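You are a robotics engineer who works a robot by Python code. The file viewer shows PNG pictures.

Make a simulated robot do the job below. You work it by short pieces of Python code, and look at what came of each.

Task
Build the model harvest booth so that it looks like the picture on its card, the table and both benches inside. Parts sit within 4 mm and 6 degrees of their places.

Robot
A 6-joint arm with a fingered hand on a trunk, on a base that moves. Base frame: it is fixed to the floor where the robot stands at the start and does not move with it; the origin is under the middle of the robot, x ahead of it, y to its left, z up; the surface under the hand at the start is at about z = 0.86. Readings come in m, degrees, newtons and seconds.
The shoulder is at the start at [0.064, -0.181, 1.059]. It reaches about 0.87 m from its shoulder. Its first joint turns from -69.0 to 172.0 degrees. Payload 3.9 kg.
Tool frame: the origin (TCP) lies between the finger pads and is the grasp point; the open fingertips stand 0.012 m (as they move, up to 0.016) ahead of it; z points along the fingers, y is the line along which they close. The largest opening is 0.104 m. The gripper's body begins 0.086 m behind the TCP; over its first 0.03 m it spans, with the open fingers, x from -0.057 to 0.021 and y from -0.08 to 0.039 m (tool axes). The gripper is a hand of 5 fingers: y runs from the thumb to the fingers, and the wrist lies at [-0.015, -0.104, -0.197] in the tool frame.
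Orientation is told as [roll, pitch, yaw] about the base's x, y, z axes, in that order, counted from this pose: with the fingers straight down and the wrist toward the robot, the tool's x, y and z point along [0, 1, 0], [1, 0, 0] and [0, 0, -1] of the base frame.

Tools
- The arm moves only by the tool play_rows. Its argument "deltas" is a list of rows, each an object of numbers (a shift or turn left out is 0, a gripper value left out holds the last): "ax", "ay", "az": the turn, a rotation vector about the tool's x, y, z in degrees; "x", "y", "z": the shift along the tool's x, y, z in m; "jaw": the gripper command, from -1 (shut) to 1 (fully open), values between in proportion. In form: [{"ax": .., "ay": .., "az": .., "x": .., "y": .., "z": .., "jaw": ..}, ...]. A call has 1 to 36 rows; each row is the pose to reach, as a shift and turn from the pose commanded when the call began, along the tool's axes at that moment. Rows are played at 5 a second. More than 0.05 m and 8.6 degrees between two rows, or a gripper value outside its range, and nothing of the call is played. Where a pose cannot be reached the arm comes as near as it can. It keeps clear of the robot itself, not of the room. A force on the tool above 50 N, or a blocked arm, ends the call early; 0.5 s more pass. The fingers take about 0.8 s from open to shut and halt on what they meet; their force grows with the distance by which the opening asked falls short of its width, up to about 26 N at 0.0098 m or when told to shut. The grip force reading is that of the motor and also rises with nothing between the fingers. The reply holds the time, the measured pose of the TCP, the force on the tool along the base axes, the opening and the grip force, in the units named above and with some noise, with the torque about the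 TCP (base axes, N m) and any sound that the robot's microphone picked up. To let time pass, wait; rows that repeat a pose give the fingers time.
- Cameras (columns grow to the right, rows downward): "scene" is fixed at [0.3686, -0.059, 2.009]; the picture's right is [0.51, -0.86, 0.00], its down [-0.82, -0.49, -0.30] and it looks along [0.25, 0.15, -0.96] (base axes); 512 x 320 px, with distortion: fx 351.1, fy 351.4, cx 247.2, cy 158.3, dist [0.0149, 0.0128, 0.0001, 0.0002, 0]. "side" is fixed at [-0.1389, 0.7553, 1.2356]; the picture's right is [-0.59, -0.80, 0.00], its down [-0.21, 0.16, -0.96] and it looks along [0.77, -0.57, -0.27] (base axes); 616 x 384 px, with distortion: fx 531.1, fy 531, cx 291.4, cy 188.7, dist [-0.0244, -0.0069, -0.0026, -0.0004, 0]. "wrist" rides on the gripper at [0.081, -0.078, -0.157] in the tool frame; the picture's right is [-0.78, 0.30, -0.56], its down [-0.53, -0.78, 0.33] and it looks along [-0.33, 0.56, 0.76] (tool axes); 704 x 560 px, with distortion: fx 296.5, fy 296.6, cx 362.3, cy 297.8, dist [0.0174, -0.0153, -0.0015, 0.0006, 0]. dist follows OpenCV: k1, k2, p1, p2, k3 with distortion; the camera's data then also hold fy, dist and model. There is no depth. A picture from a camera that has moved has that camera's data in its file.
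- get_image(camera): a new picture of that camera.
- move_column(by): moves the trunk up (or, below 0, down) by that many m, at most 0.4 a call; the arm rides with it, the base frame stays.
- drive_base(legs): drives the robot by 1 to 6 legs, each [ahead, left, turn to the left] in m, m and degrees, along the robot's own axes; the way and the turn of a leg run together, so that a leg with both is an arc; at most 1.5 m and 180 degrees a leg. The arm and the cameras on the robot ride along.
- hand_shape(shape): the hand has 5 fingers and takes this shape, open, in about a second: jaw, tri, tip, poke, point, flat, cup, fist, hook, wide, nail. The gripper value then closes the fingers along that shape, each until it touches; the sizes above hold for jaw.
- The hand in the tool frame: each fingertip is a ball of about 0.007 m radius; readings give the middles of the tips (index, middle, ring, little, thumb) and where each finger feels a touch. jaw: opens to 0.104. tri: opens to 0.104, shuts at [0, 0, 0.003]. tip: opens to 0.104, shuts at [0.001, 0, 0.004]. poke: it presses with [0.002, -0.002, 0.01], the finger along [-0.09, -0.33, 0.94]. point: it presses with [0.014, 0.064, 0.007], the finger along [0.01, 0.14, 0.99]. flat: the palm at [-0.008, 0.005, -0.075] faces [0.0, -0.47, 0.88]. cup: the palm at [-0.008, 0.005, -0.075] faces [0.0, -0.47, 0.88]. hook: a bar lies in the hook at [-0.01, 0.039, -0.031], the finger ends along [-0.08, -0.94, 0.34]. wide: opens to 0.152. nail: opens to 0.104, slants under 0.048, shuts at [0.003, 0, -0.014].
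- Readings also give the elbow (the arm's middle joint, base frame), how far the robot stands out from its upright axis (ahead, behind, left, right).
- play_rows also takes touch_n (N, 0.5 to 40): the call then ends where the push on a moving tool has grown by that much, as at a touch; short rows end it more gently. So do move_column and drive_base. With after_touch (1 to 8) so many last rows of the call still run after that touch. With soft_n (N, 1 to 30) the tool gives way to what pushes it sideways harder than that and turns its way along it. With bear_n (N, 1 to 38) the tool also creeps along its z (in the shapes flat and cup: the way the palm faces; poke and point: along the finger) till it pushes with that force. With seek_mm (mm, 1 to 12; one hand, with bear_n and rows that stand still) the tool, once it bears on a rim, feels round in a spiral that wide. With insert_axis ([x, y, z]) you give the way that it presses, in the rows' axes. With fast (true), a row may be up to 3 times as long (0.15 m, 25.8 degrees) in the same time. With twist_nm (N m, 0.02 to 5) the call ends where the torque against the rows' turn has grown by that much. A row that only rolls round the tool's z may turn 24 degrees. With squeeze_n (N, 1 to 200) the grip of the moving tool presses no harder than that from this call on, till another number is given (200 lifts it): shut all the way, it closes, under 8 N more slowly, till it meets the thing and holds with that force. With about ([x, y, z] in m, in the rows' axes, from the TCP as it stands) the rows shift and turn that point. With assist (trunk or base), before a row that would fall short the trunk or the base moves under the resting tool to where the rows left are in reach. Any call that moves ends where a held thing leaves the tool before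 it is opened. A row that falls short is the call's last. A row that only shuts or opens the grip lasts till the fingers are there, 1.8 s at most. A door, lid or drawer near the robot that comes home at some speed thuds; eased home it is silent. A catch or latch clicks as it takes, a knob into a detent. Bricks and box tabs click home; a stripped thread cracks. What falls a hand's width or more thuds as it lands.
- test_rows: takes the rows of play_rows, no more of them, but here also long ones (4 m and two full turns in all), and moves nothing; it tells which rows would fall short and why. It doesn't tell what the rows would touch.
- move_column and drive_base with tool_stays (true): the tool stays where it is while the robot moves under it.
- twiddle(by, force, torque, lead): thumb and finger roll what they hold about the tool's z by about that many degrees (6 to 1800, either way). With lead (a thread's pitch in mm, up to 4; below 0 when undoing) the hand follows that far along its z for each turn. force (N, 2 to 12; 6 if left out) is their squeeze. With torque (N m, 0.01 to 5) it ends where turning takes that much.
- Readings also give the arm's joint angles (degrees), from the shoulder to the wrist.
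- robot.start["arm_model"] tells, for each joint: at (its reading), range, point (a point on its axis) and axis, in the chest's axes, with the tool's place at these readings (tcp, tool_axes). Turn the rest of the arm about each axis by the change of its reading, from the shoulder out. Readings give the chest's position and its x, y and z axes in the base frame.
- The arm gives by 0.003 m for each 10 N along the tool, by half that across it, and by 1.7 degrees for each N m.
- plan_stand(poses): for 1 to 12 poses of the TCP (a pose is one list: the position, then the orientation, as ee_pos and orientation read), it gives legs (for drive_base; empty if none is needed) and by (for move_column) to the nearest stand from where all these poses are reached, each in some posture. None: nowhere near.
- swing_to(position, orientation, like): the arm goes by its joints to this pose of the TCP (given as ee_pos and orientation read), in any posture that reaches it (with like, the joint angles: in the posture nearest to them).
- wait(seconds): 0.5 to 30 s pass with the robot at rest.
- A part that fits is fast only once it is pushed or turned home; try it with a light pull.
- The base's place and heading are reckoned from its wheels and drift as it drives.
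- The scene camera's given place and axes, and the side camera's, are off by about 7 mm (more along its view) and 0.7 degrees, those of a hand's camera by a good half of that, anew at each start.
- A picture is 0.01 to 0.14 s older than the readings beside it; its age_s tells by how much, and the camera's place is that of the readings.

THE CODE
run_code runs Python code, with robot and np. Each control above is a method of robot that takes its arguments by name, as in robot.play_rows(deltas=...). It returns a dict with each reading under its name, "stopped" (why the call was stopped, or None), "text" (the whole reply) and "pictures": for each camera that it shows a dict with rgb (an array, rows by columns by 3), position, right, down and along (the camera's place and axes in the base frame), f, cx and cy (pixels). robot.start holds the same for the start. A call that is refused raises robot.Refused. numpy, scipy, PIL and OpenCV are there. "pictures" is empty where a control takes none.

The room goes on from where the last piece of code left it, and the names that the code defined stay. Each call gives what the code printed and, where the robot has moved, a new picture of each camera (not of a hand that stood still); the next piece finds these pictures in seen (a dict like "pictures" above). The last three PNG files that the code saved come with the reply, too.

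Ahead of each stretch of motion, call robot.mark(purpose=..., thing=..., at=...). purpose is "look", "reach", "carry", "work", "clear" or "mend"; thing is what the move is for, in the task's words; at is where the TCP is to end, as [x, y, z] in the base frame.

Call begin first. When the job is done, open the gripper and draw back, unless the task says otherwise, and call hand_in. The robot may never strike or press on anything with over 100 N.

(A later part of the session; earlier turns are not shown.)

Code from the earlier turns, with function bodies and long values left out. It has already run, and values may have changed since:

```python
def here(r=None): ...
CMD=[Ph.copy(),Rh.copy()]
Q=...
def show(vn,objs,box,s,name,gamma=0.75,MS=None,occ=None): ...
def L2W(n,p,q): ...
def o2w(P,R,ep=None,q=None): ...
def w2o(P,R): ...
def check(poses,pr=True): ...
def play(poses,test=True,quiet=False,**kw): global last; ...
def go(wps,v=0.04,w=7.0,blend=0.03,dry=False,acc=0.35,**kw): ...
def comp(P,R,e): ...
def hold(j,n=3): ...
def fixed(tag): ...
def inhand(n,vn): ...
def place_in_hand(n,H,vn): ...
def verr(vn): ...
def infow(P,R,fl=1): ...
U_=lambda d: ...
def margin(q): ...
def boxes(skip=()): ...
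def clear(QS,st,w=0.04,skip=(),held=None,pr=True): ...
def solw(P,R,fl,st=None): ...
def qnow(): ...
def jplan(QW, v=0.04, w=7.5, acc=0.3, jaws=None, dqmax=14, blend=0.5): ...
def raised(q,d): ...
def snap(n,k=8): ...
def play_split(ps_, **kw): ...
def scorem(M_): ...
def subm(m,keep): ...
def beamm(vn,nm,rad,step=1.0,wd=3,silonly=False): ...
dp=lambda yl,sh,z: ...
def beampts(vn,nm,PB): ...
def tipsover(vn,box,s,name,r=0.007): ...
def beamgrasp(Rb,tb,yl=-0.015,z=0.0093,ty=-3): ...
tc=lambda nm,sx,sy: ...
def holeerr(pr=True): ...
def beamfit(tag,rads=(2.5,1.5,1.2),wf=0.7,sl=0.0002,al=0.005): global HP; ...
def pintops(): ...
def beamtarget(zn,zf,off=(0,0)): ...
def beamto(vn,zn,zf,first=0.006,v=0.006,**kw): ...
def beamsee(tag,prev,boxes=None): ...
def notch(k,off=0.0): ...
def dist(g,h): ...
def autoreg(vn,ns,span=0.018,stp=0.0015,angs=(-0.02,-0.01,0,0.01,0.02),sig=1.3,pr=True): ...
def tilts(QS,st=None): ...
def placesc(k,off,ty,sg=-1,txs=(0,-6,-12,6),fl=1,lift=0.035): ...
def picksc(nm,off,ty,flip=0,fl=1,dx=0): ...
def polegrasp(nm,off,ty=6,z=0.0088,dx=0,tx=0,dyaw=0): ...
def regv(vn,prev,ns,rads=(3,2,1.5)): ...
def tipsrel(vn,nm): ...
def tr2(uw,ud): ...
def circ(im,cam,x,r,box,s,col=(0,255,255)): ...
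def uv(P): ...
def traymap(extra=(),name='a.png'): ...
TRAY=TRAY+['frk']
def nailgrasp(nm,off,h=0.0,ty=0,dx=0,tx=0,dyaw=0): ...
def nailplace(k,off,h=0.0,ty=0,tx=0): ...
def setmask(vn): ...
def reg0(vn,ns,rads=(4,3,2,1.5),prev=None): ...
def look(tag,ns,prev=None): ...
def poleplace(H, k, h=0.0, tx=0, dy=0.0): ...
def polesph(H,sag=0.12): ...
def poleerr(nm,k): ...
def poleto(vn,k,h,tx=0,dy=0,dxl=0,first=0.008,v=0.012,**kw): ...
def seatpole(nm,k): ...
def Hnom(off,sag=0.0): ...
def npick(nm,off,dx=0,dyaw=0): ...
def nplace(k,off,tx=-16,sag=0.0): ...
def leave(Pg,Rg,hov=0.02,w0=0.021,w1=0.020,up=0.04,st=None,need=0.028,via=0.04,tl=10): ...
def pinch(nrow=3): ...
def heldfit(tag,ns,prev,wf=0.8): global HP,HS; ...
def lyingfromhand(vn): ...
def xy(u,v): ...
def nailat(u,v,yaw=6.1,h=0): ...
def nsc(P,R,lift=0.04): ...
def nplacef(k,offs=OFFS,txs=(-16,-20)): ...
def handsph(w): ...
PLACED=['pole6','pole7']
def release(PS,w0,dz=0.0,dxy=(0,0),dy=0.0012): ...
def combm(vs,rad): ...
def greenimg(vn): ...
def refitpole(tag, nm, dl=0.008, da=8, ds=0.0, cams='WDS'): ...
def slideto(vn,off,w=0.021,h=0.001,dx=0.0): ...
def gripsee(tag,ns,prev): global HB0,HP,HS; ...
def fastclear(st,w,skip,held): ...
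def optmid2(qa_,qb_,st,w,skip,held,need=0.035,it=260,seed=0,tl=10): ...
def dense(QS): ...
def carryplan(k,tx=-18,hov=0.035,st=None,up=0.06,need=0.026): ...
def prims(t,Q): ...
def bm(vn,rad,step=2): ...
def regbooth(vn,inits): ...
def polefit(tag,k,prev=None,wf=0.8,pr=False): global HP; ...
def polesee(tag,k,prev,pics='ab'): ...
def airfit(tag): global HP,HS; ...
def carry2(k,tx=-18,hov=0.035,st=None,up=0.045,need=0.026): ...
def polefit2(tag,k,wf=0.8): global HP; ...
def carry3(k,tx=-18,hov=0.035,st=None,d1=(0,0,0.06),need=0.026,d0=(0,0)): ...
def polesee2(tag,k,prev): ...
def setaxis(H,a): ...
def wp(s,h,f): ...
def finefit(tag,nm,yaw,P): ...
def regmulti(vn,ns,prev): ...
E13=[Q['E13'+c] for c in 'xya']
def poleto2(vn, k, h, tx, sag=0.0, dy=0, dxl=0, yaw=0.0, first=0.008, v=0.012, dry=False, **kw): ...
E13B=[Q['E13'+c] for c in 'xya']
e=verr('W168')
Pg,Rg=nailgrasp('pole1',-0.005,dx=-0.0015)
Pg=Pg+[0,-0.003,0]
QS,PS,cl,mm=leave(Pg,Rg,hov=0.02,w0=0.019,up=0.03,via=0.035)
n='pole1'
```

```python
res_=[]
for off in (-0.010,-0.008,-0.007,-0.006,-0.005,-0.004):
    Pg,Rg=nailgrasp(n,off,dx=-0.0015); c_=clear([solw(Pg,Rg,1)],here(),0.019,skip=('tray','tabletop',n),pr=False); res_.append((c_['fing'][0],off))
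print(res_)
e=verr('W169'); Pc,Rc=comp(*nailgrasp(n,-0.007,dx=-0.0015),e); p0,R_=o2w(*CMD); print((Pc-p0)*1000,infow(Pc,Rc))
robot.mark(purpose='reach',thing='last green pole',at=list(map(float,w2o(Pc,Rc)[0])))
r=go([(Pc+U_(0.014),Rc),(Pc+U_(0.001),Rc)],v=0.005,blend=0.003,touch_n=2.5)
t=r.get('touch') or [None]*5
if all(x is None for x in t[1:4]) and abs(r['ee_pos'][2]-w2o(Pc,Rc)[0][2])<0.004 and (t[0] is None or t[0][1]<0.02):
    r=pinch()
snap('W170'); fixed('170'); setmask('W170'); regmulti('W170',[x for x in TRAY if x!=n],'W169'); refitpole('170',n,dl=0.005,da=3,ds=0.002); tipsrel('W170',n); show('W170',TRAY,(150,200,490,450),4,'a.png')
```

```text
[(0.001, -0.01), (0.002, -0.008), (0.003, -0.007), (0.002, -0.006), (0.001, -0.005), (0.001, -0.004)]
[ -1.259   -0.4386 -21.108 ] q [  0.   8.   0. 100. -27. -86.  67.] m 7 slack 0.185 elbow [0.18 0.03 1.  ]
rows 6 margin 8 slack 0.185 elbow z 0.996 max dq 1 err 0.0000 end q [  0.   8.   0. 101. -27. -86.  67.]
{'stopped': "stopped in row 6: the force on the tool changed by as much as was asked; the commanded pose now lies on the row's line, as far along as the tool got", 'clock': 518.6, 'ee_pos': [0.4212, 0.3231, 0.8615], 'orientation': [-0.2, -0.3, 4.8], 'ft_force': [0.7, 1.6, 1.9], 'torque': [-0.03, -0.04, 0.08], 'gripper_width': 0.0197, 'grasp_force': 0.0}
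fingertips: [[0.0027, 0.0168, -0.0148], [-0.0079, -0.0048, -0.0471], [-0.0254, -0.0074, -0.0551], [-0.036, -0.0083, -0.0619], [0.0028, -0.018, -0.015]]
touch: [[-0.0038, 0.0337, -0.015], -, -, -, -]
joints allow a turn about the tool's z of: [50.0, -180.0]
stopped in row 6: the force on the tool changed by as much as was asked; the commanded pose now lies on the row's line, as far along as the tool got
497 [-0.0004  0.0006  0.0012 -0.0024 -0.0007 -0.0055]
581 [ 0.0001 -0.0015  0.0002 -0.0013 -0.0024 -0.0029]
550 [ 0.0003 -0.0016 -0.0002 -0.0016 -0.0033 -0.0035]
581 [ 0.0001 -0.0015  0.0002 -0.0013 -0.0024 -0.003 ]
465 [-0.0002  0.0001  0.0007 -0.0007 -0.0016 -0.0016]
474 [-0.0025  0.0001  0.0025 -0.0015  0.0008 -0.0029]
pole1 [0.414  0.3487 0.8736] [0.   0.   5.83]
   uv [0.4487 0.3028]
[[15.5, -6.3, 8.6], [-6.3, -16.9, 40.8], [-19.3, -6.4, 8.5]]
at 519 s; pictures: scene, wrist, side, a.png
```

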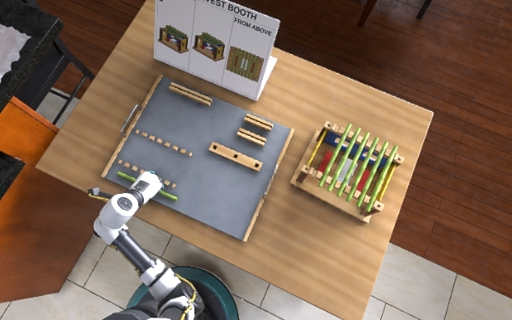

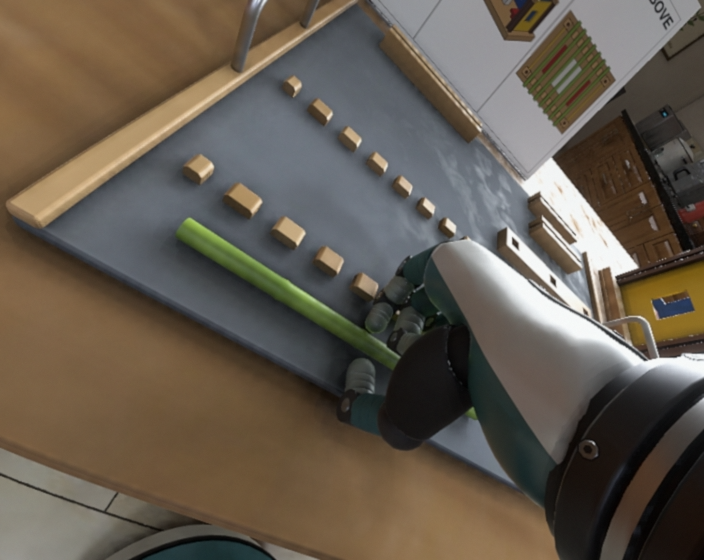

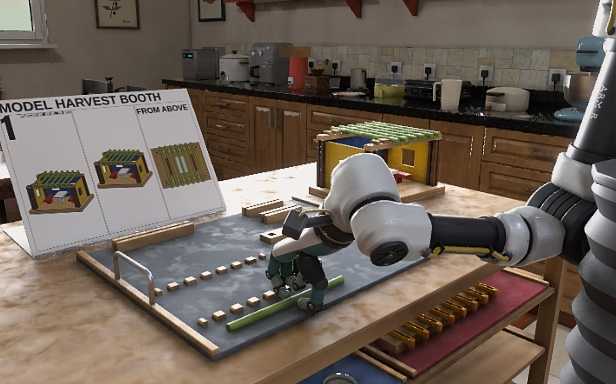

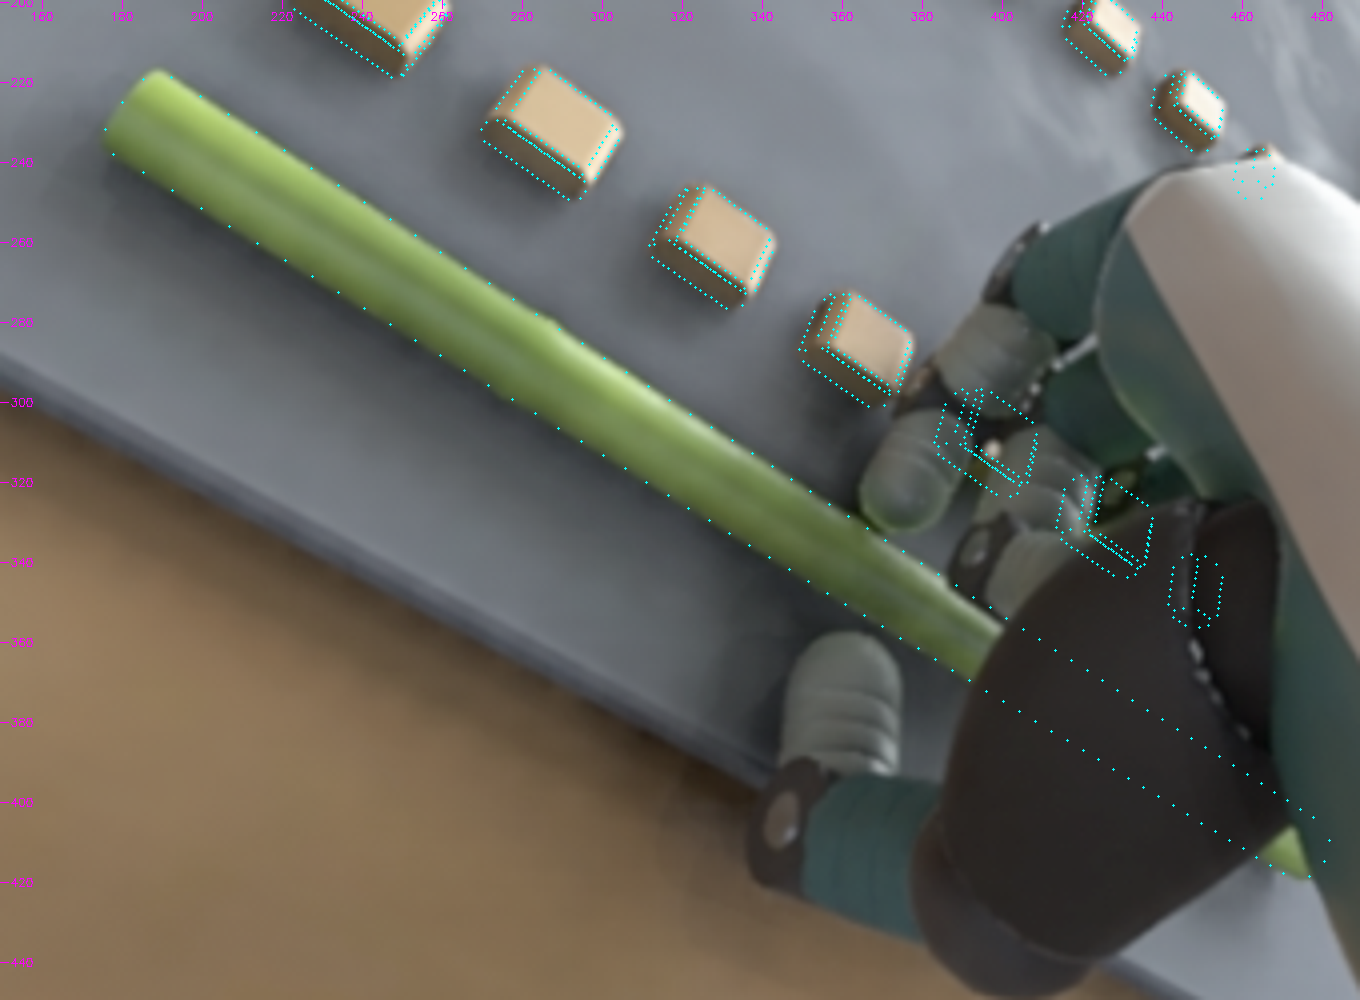

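```python
p0,R_=o2w(*CMD); p1=p0+xy(-0.0006,0.0016)
r=play([(*w2o(p1,R_),None)]*3,bear_n=3); t=r.get('touch') or [None]*5
if all(x is None for x in t[1:4]) and ((t[0] is not None and t[0][1]<0.02) or t[4] is not None):
    r=play(hold(-1,2),squeeze_n=5,bear_n=3)
snap('W171'); fixed('171'); setmask('W171'); regmulti('W171',[x for x in TRAY if x!=n],'W170'); refitpole('171',n,dl=0.005,da=3,ds=0.002); tipsrel('W171',n); show('W171',TRAY,(150,200,490,450),4,'a.png')
```

```text
{'stopped': None, 'clock': 519.5, 'ee_pos': [0.4203, 0.3239, 0.8608], 'orientation': [-0.2, -0.3, 4.7], 'ft_force': [0.3, 0.8, 2.0], 'torque': [0.02, -0.06, 0.04], 'gripper_width': 0.0192, 'grasp_force': 0.0}
mean force: [0.77, 0.54, 2.76]
fingertips: [[0.0027, 0.0168, -0.0148], [-0.0079, -0.0048, -0.0471], [-0.0254, -0.0074, -0.0551], [-0.036, -0.0083, -0.0619], [0.0028, -0.018, -0.015]]
touch: [[0.0061, 0.0124, -0.007], -, -, -, -]
joints allow a turn about the tool's z of: [50.0, -180.0]
{'stopped': None, 'clock': 521.1, 'ee_pos': [0.42, 0.3237, 0.8607], 'orientation': [-0.1, -0.3, 4.6], 'ft_force': [0.9, -1.7, 2.7], 'torque': [0.03, -0.05, -0.01], 'gripper_width': 0.007, 'grasp_force': 4.9}
mean force: [0.71, -0.38, 2.51]
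fingertips: [[0.0042, 0.0095, -0.0135], [-0.0085, -0.0031, -0.0548], [-0.0243, -0.0072, -0.0616], [-0.0356, -0.0089, -0.0668], [0.0031, -0.0128, -0.015]]
touch: [[0.0045, 0.0076, -0.0107], -, -, -, [0.0027, -0.0069, -0.0141]]
joints allow a turn about the tool's z of: [50.0, -180.0]
579 [ 0.0008 -0.0017 -0.0002 -0.0014 -0.0044 -0.003 ]
479 [-0.001  -0.0045  0.0011  0.     -0.003   0.0016]
474 [-0.001  -0.0044  0.0009 -0.0002 -0.0033  0.001 ]
504 [ 0.0007 -0.0039  0.0003 -0.0006 -0.0034 -0.0012]
494 [-0.      0.0004  0.0013 -0.0022 -0.0018 -0.0053]
448 [-0.0002 -0.0013 -0.0007 -0.0046 -0.0042 -0.0021]
pole1 [0.4102 0.3483 0.8736] [0.   0.   7.47]
   uv [0.4449 0.3028]
[[11.1, -4.7, 6.7], [-2.2, -17.0, 48.0], [-11.3, -5.2, 8.1]]
at 521 s; pictures: scene, wrist, side, a.png
```

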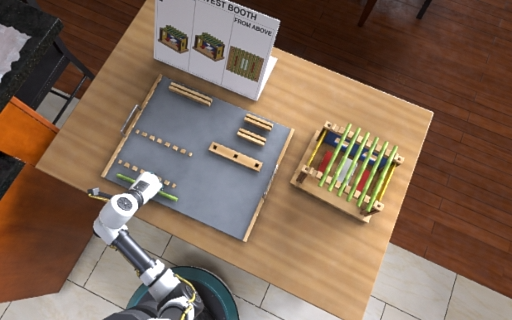

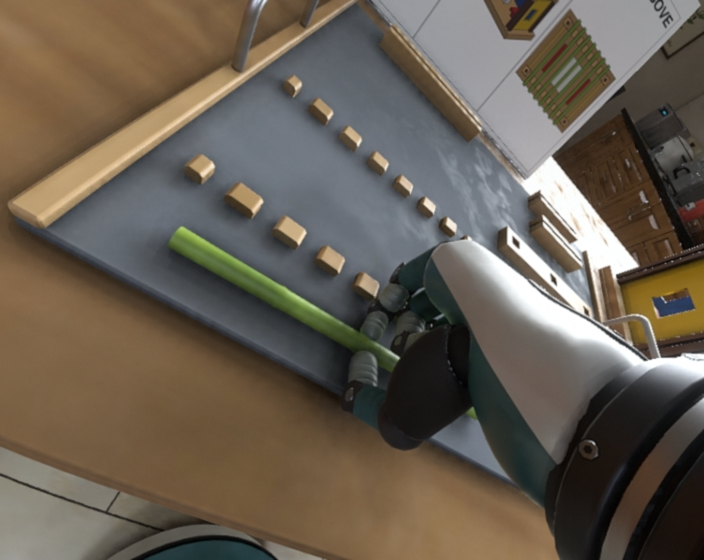

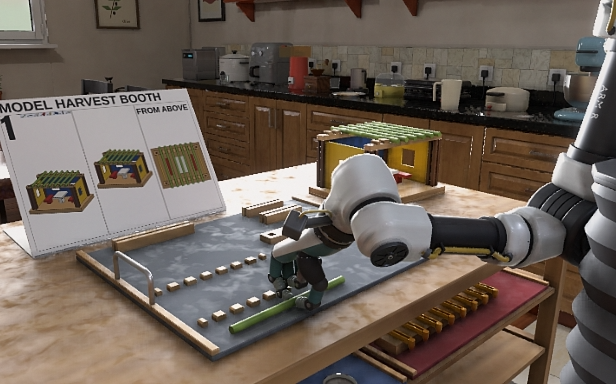

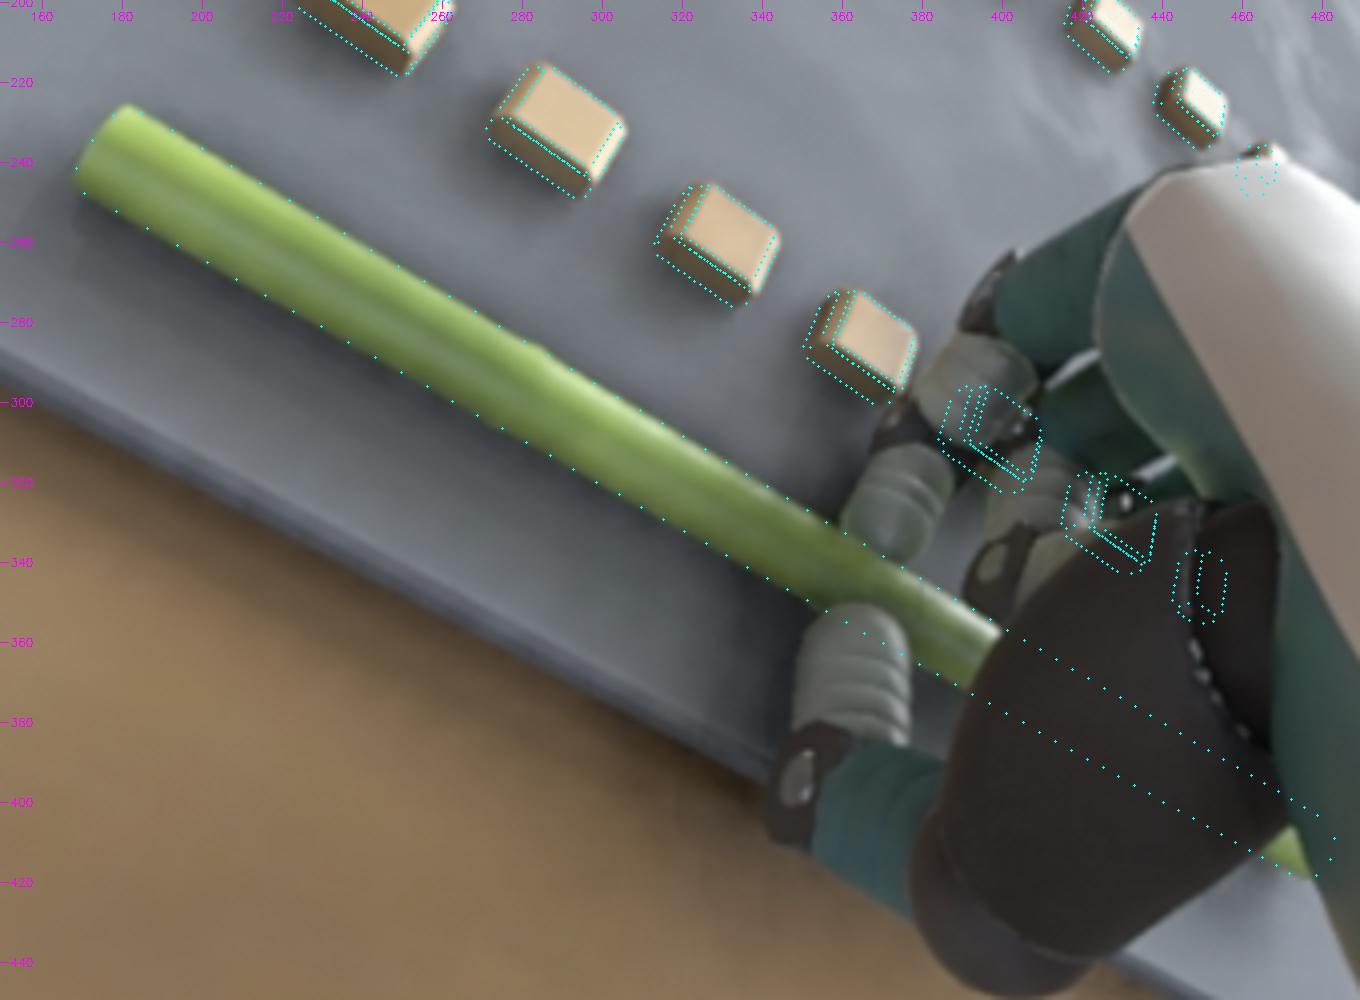

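```python
HP=inhand(n,'W171'); print(HP[0][:,1].round(3),(HP[1]*1000).round(1))
HP=(setaxis(HP,[1,-0.038,0.012])[0],HP[1]); HS=polesph(HP,0.05)
for c,v in zip('xya',E13B): Q['E13'+c]=v
def carry4(k,tx,hov,dp,d1=(0,0,0.05),need=0.026):
    Ph,Rh=poleplace(HP,k,hov,tx); Ph=Ph+dp; qh=solw(Ph,Rh,1); q0=qnow(); q1=raised(q0,np.array(d1)); print(infow(Ph,Rh))
    mid=optmid2(q1,qh,here(),0.008,(n,),HS,need=need)
    QS,PS=jplan([raised(q0,U_(0.016)),q1]+mid[1:],v=0.04,w=7.0,acc=0.3); cl=clear(dense(QS[2:]),here(),0.008,skip=(n,),held=HS)
    p0,R_=o2w(*CMD); PS=[(*w2o(p0+U_(d),R_),None) for d in (0.008,0.016)]+PS; mm=check(PS); print(tilts(QS))
    print([min((v[0],v[1]) for k_,v in clear([q],here(),0.008,skip=(n,'tray','tabletop'),held=HS,pr=False).items()) for q in QS]); print([round(margin(q)) for q in QS],np.array(QS)[:,1].round(0))
    return QS,PS,cl,mm
QS,PS,cl,mm=carry4(6,-20,0.031,np.array([-0.004,0,0]))
```

```text
[ 1.    -0.025 -0.002] [  8.6  -1.7 -12.6]
q [   5.   69.    0.   42.   22. -106.  117.] m 9 slack 0.023 elbow [ 0.44 -0.04  1.21]
  mid [ 0.655  0.029  7.829  9.796 19.972]
  clear {'thumb': (0.035, 'pole2', 34), 'fing': (0.027, 'pole2', 34), 'held': (0.017, 'beam1', 32)}
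rows 22 margin 8 slack 0.023 elbow z 0.996 max dq 6 err 0.0000 end q [   5.   69.    0.   42.   22. -106.  117.]
[ 0.  1.  2.  4.  5.  7.  8. 10. 11. 13. 14. 15. 15. 16. 17. 17. 18. 19. 20. 20.]
[(0.027, 'combB'), (0.042, 'combB'), (0.034, 'combB'), (0.046, 'combB'), (0.046, 'combA'), (0.037, 'combA'), (0.048, 'combA'), (0.06, 'frk'), (0.06, 'frk'), (0.075, 'frk'), (0.071, 'rackYN'), (0.074, 'rackYF'), (0.081, 'beam2'), (0.06, 'beam2'), (0.044, 'beam2'), (0.033, 'beam2'), (0.026, 'beam2'), (0.02, 'beam2'), (0.017, 'beam1'), (0.02, 'beam1')]
[9, 11, 17, 16, 15, 13, 12, 11, 10, 9, 9, 8, 8, 8, 8, 8, 9, 9, 9, 9] [ 8. 10. 15. 21. 26. 32. 37. 42. 47. 51. 55. 59. 62. 64. 66. 68. 69. 69. 69. 69.]
at 521 s; pictures: none, as the robot has not moved
```

```python
robot.mark(purpose='carry',thing='green pole to the last notch',at=list(map(float,w2o(*poleplace(HP,6,0,-20))[0])))
r=play_split(PS)
out=polesee2('172',6,'W166')
```

```text
{'stopped': None, 'clock': 526.2, 'ee_pos': [0.7568, -0.1315, 1.0346], 'orientation': [1.7, -20.1, -92.2], 'ft_force': [0.4, 0.2, 0.5], 'torque': [-0.04, -0.01, 0.04], 'gripper_width': 0.0069, 'grasp_force': 5.1}
fingertips: [[0.0042, 0.0095, -0.0135], [-0.0074, -0.0019, -0.0565], [-0.0247, -0.0046, -0.0643], [-0.0371, -0.0061, -0.0693], [0.0031, -0.0128, -0.015]]
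touch: [[0.0034, 0.0037, -0.0141], -, -, -, [0.003, -0.0078, -0.0127]]
joints allow a turn about the tool's z of: [0.0, 0.0]
W172 673 reg [ 0.0018 -0.001  -0.0014  0.0028  0.0015 -0.0023] [('W172', 66, 0.23), ('D172', 108, 0.36)] axis in hand [ 1.    -0.023  0.012] [  8.6  -1.9 -11.9]
pole-seat back [ 2.9 -1.1 28.6] mid [ 2.9  0.5 28. ] front [ 2.9  2.  27.4]
73 [('W172', 67, 0.25), ('D172', 114, 0.39), ('S172', 94, 0.33)]
pole-seat back [ 2.9 -1.2 28.5] mid [ 2.9  0.4 27.9] front [ 3.   2.1 27.4]
73 [('W172', 67, 0.25), ('D172', 114, 0.39), ('S172', 94, 0.33)]
pole-seat back [ 2.9 -1.2 28.5] mid [ 2.9  0.4 27.9] front [ 3.   2.1 27.4]
73 [('W172', 67, 0.25), ('D172', 114, 0.39), ('S172', 94, 0.33)]
pole-seat back [ 2.9 -1.2 28.5] mid [ 2.9  0.4 27.9] front [ 3.   2.1 27.4]
73 [('W172', 67, 0.25), ('D172', 114, 0.39), ('S172', 94, 0.33)]
pole-seat back [ 2.9 -1.2 28.5] mid [ 2.9  0.4 27.9] front [ 3.   2.1 27.4]
[ 1.    -0.022  0.013] [  8.7  -1.9 -11.8]
at 526 s; pictures: scene, wrist, side, a.png, b.png, c.png
```

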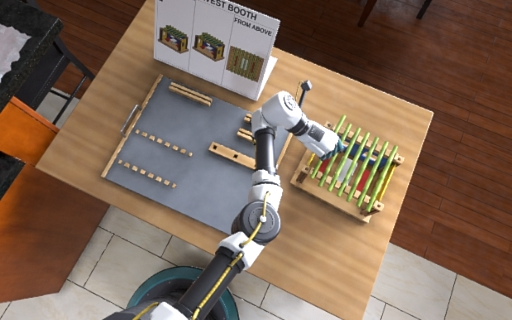

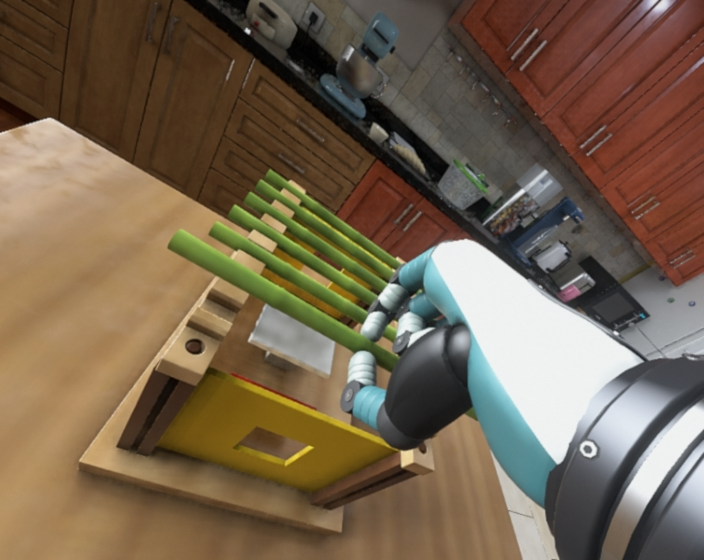

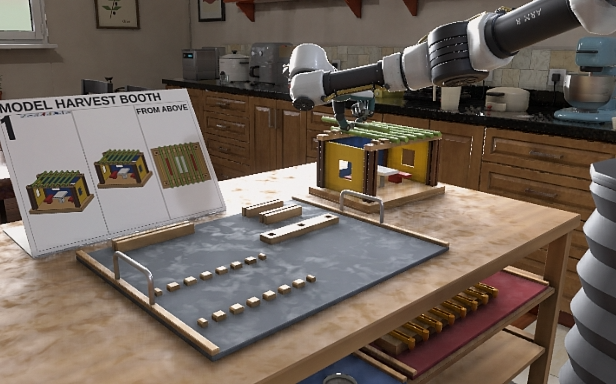

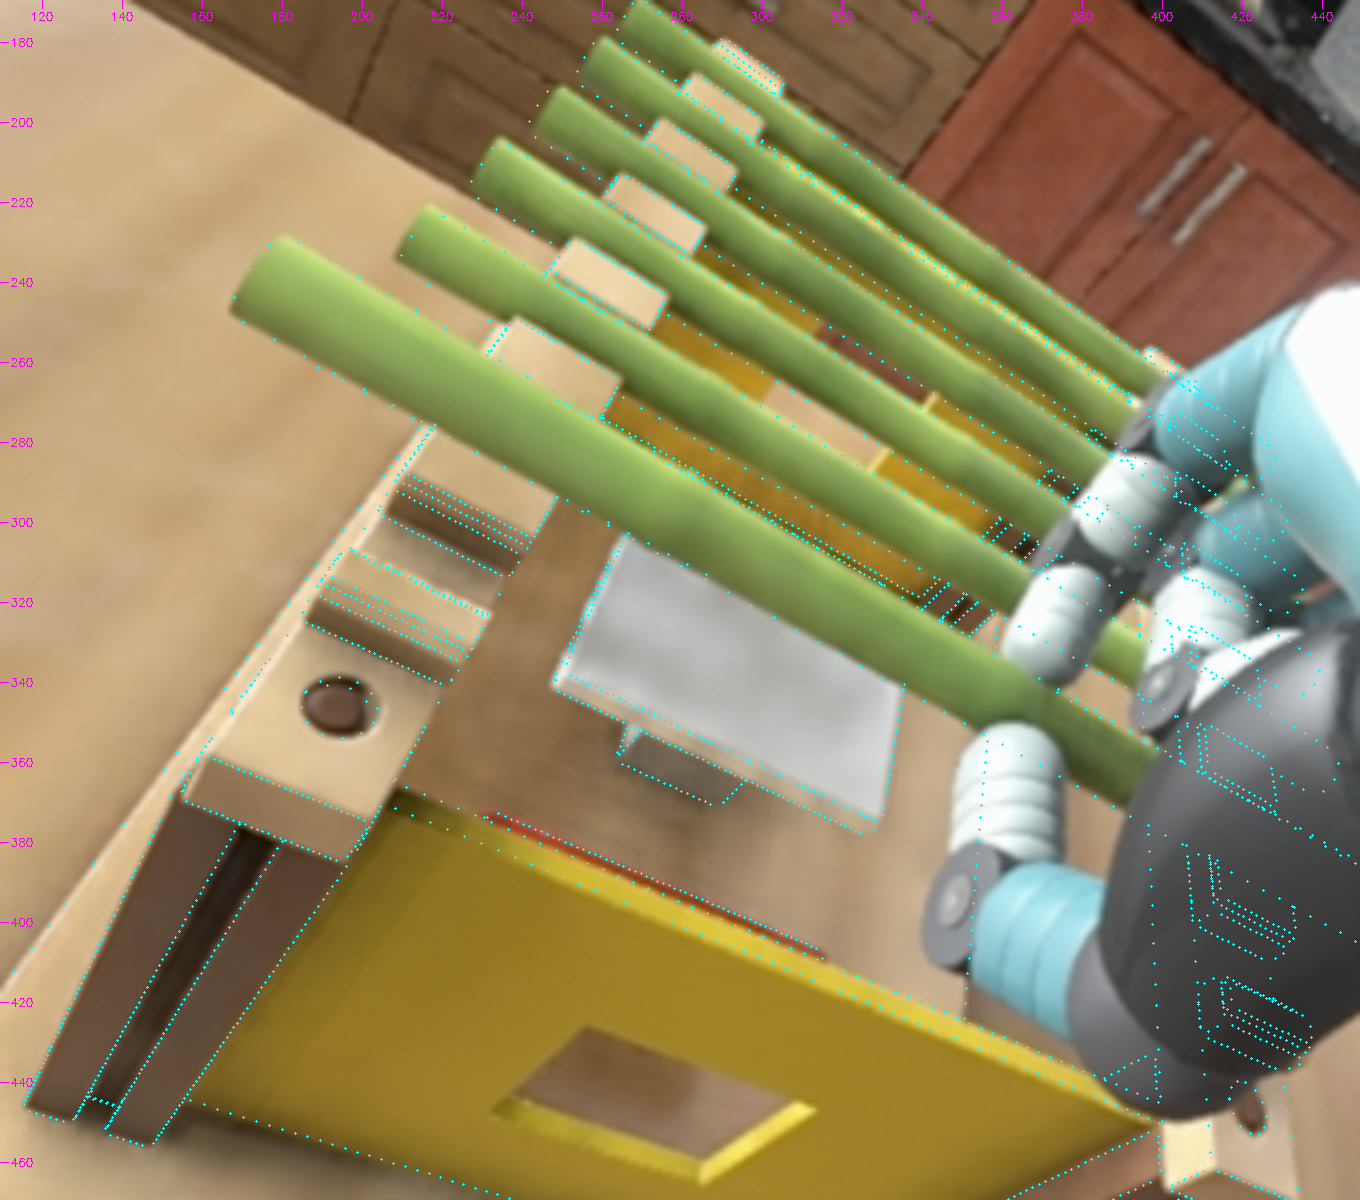

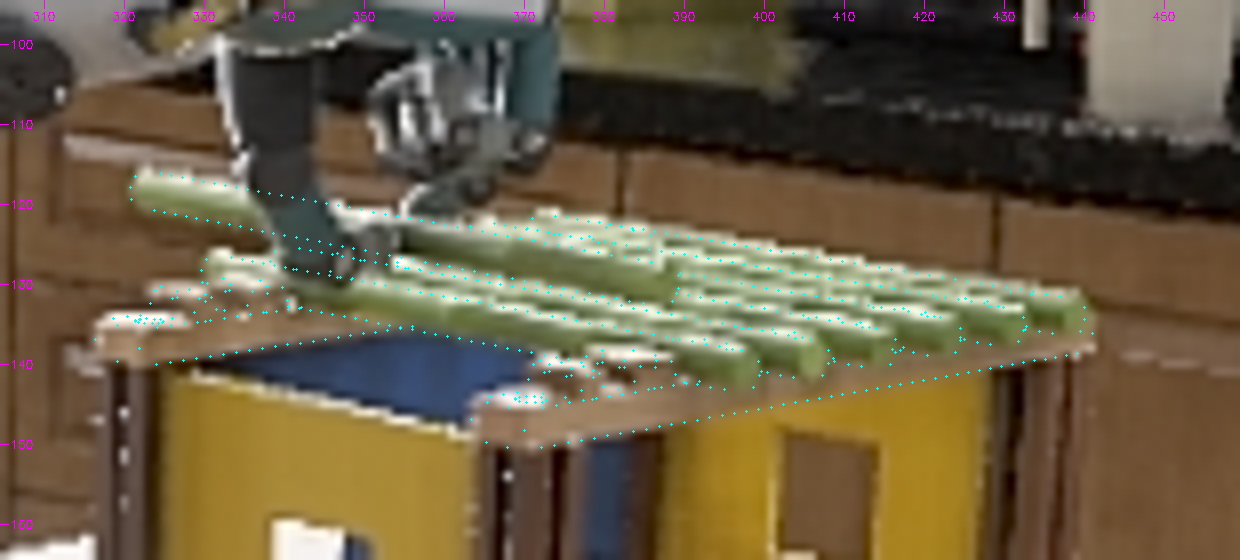

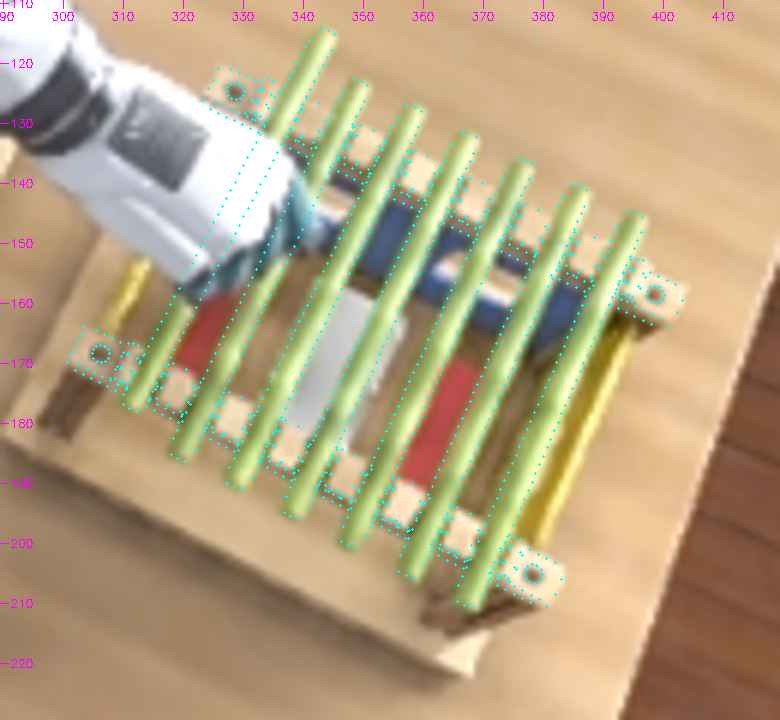

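```python
r=poleto2('W172',6,0.011,-20,sag=0.0,dy=-0.0003,yaw=-0.005,dxl=0.0008)
out=polesee2('173',6,'W172')
```

```text
clear {'thumb': (0.017, 'yelN', 0), 'fing': (0.009, 'pole2', 0), 'mid': (0.026, 'pole2', 0), 'ring': (0.028, 'pole2', 0)}
move [ -2.1   -0.95 -16.86] [-0.07  0.38  0.88]
rows 4 margin 9 slack 0.029 elbow z 1.207 max dq 4 err 0.0000 end q [  -1.   70.    0.   45.   26. -105.  120.]
{'stopped': None, 'clock': 527.5, 'ee_pos': [0.7534, -0.132, 1.0168], 'orientation': [0.9, -20.1, -90.9], 'ft_force': [0.2, 0.9, 1.0], 'torque': [0.04, 0.0, 0.0], 'gripper_width': 0.0069, 'grasp_force': 4.5}
fingertips: [[0.0042, 0.0095, -0.0135], [-0.0074, -0.0019, -0.0565], [-0.0247, -0.0046, -0.0643], [-0.0371, -0.0061, -0.0693], [0.0031, -0.0128, -0.015]]
touch: [[0.0024, 0.0042, -0.0126], -, -, -, [0.0032, -0.0082, -0.0128]]
joints allow a turn about the tool's z of: [0.0, 0.0]
W173 610 reg [ 0.0015 -0.0019  0.      0.0028  0.002  -0.002 ] [('W173', 67, 0.19), ('D173', 107, 0.52)] axis in hand [ 1.    -0.027 -0.   ] [  8.6  -1.9 -11.8]
pole-seat back [-0.3 -0.8 10.3] mid [-0.3 -1.3  9.9] front [-0.3 -1.8  9.5]
72 [('W173', 67, 0.16), ('D173', 113, 0.54), ('S173', 102, 0.75)]
pole-seat back [-0.3 -0.8 10.3] mid [-0.3 -1.4  9.8] front [-0.3 -2.   9.4]
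72 [('W173', 67, 0.16), ('D173', 113, 0.54), ('S173', 102, 0.75)]
pole-seat back [-0.3 -0.8 10.3] mid [-0.3 -1.4  9.8] front [-0.3 -2.   9.4]
72 [('W173', 67, 0.16), ('D173', 113, 0.54), ('S173', 102, 0.75)]
pole-seat back [-0.3 -0.8 10.3] mid [-0.3 -1.4  9.8] front [-0.3 -2.   9.4]
72 [('W173', 67, 0.16), ('D173', 113, 0.54), ('S173', 103, 0.75)]
pole-seat back [-0.3 -0.8 10.3] mid [-0.3 -1.4  9.8] front [-0.3 -2.   9.4]
[ 1.    -0.028 -0.001] [  8.5  -1.8 -11.7]
at 528 s; pictures: scene, wrist, side, a.png, b.png, c.png
```

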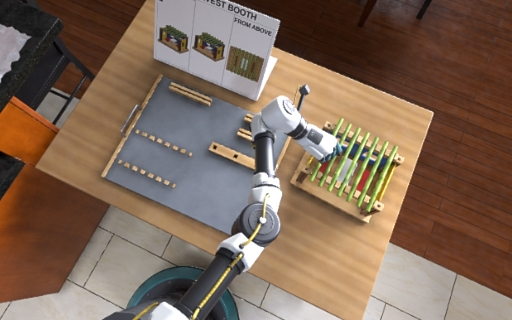

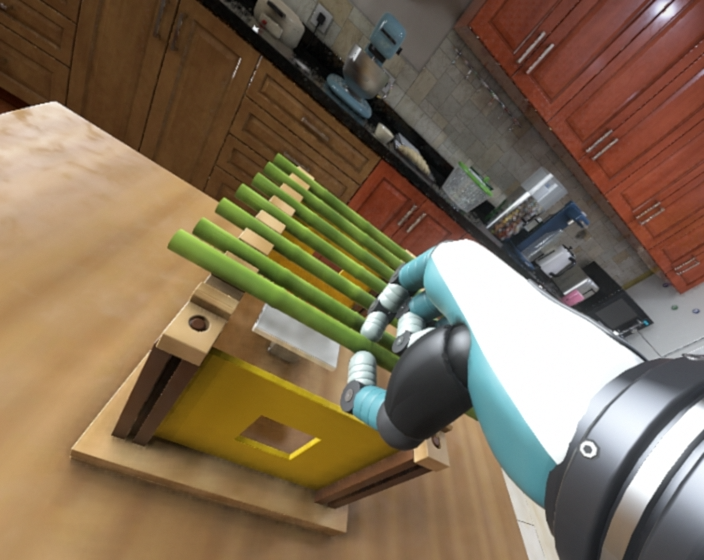

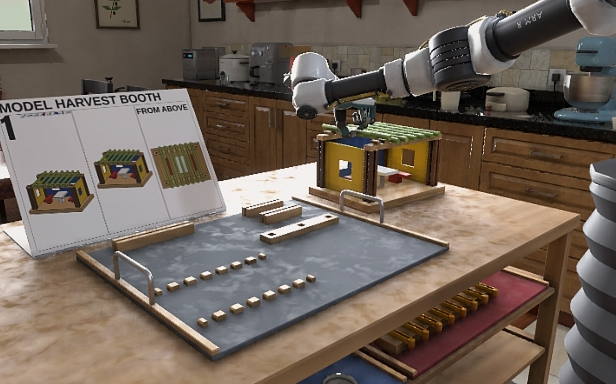

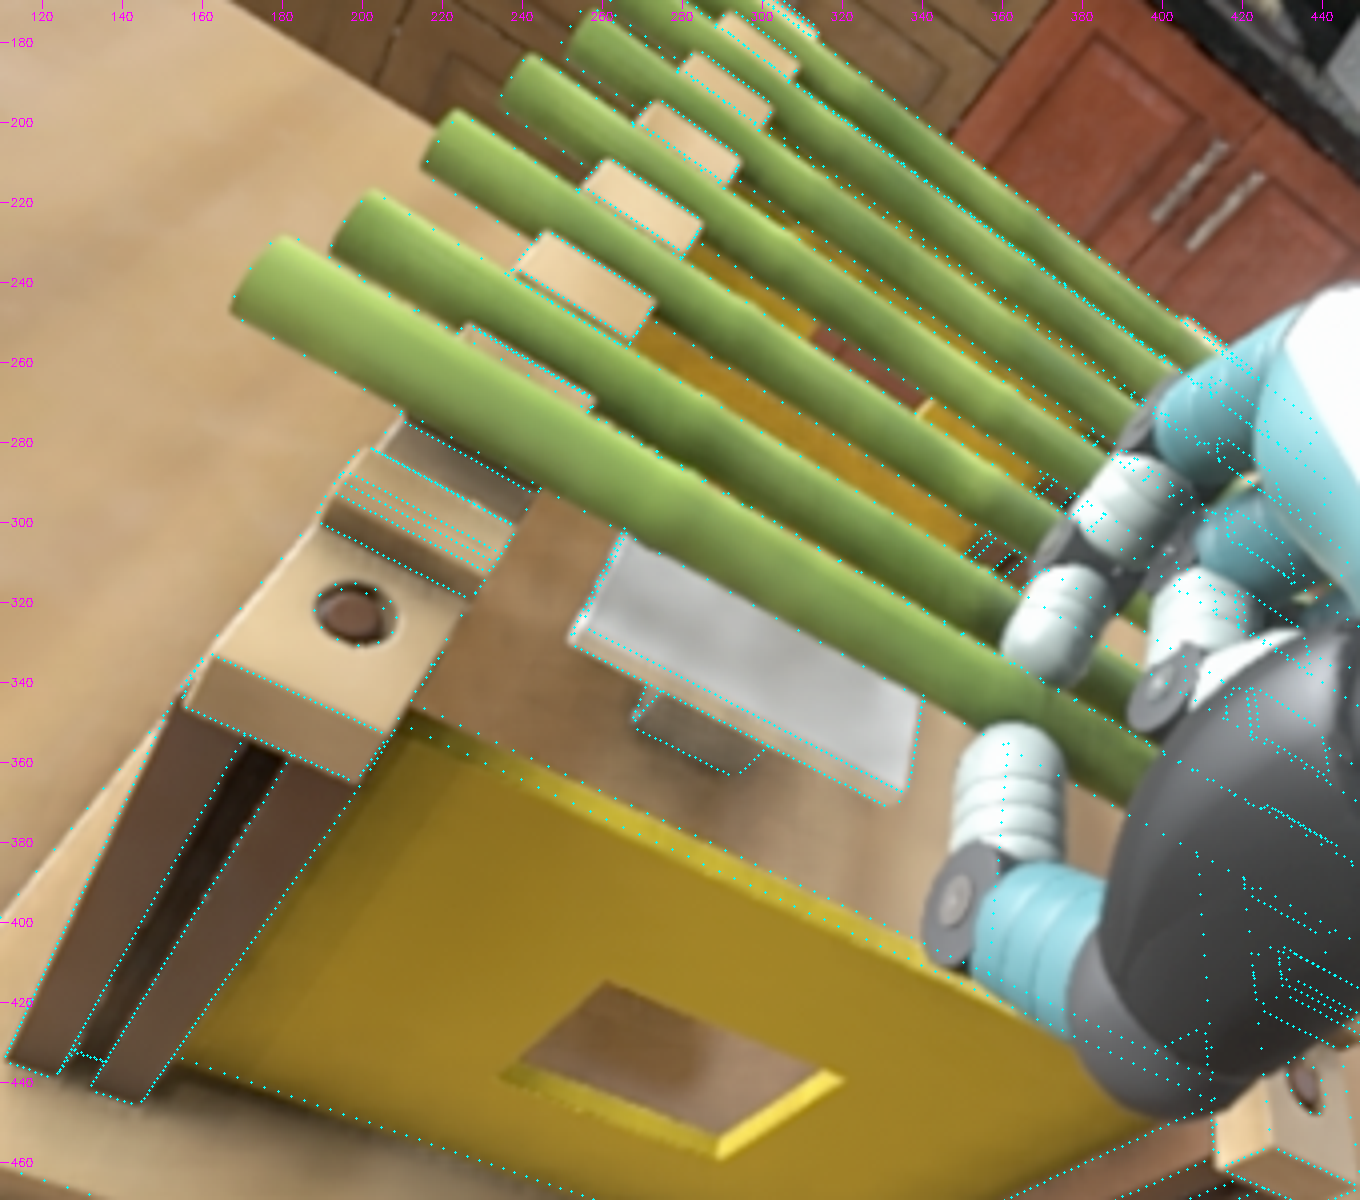

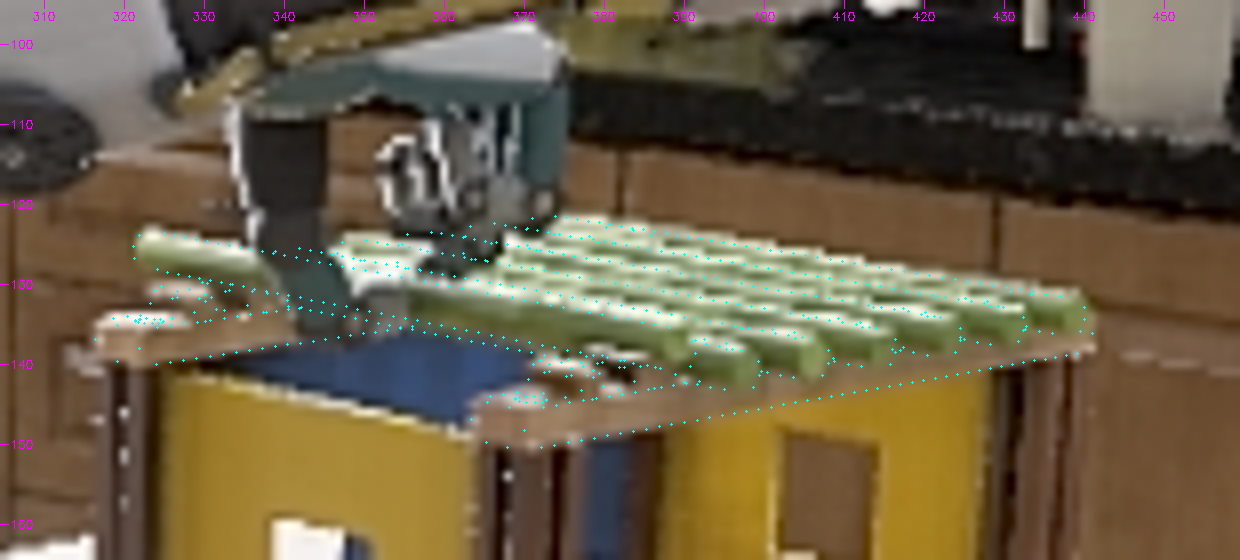

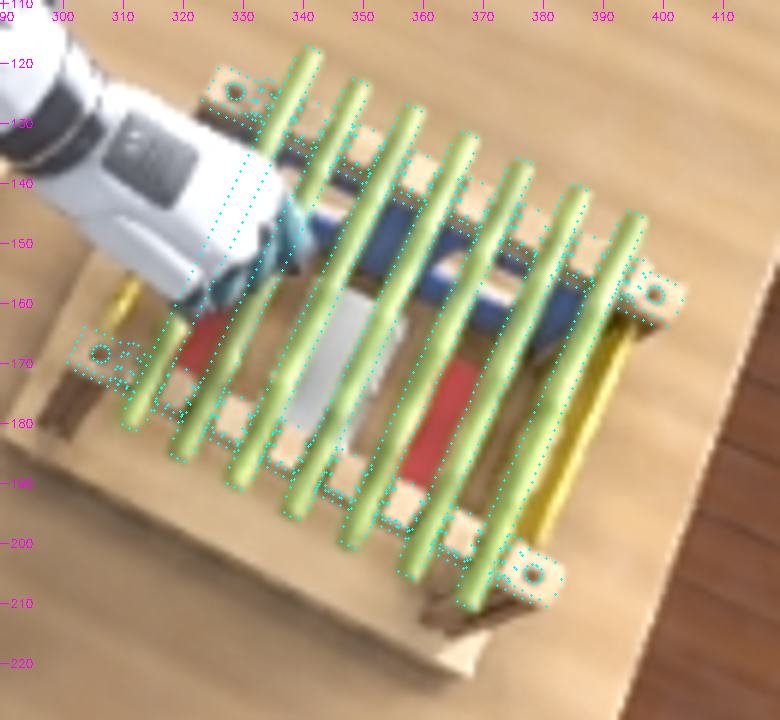

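```python
HP=setaxis(HP,[1,-0.025,0.006]); place_in_hand(n,HP,'W173'); poleerr(n,6)
r=poleto2('W173',6,0.0017,-20,sag=0.0,dy=-0.0004,yaw=-0.004,dxl=0.0,first=0.007,v=0.004,touch_n=2)
out=polesee2('174',6,'W173')
```

```text
pole-seat back [-0.3 -1.2  9.8] mid [-0.3 -1.4  9.8] front [-0.3 -1.6  9.8]
  clear {'thumb': (0.008, 'yelN', 0), 'fing': (0.002, 'pole2', 0), 'mid': (0.017, 'pole2', 0), 'ring': (0.02, 'pole2', 0)}
move [ 0.25  1.07 -8.12] [-0.05  0.01 -0.36]
rows 5 margin 10 slack 0.022 elbow z 1.196 max dq 2 err 0.0000 end q [   5.   67.    0.   41.   20. -104.  118.]
{'stopped': None, 'clock': 529.0, 'ee_pos': [0.7541, -0.1303, 1.0097], 'orientation': [0.9, -20.1, -90.9], 'ft_force': [-0.3, 0.3, 0.2], 'torque': [-0.04, -0.01, -0.03], 'gripper_width': 0.0069, 'grasp_force': 4.9}
fingertips: [[0.0042, 0.0095, -0.0135], [-0.0074, -0.0019, -0.0565], [-0.0247, -0.0046, -0.0643], [-0.0371, -0.0061, -0.0693], [0.0031, -0.0128, -0.015]]
touch: [[0.0031, 0.0039, -0.0129], -, -, -, [0.0032, -0.0086, -0.0134]]
joints allow a turn about the tool's z of: [0.0, 0.0]
W174 541 reg [ 0.0011 -0.0014 -0.0011  0.0035  0.0013 -0.0026] [('W174', 65, 0.24), ('D174', 89, 0.49)] axis in hand [ 1.    -0.026  0.004] [  8.6  -1.8 -11.6]
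pole-seat back [ 0.8 -0.   2.8] mid [ 0.8 -0.4  2.6] front [ 0.8 -0.7  2.4]
64 [('W174', 66, 0.24), ('D174', 98, 0.51), ('S174', 97, 0.74)]
pole-seat back [ 0.8 -0.1  2.7] mid [ 0.8 -0.4  2.6] front [ 0.8 -0.7  2.4]
64 [('W174', 66, 0.24), ('D174', 98, 0.51), ('S174', 97, 0.74)]
pole-seat back [ 0.8 -0.1  2.7] mid [ 0.8 -0.4  2.6] front [ 0.8 -0.7  2.4]
64 [('W174', 66, 0.24), ('D174', 98, 0.51), ('S174', 97, 0.74)]
pole-seat back [ 0.8 -0.1  2.7] mid [ 0.8 -0.4  2.6] front [ 0.8 -0.7  2.4]
64 [('W174', 66, 0.24), ('D174', 98, 0.51), ('S174', 97, 0.74)]
pole-seat back [ 0.8 -0.1  2.7] mid [ 0.8 -0.4  2.6] front [ 0.8 -0.7  2.4]
[ 1.    -0.026  0.004] [  8.6  -1.8 -11.6]
at 529 s; pictures: scene, wrist, side, a.png, b.png, c.png
```

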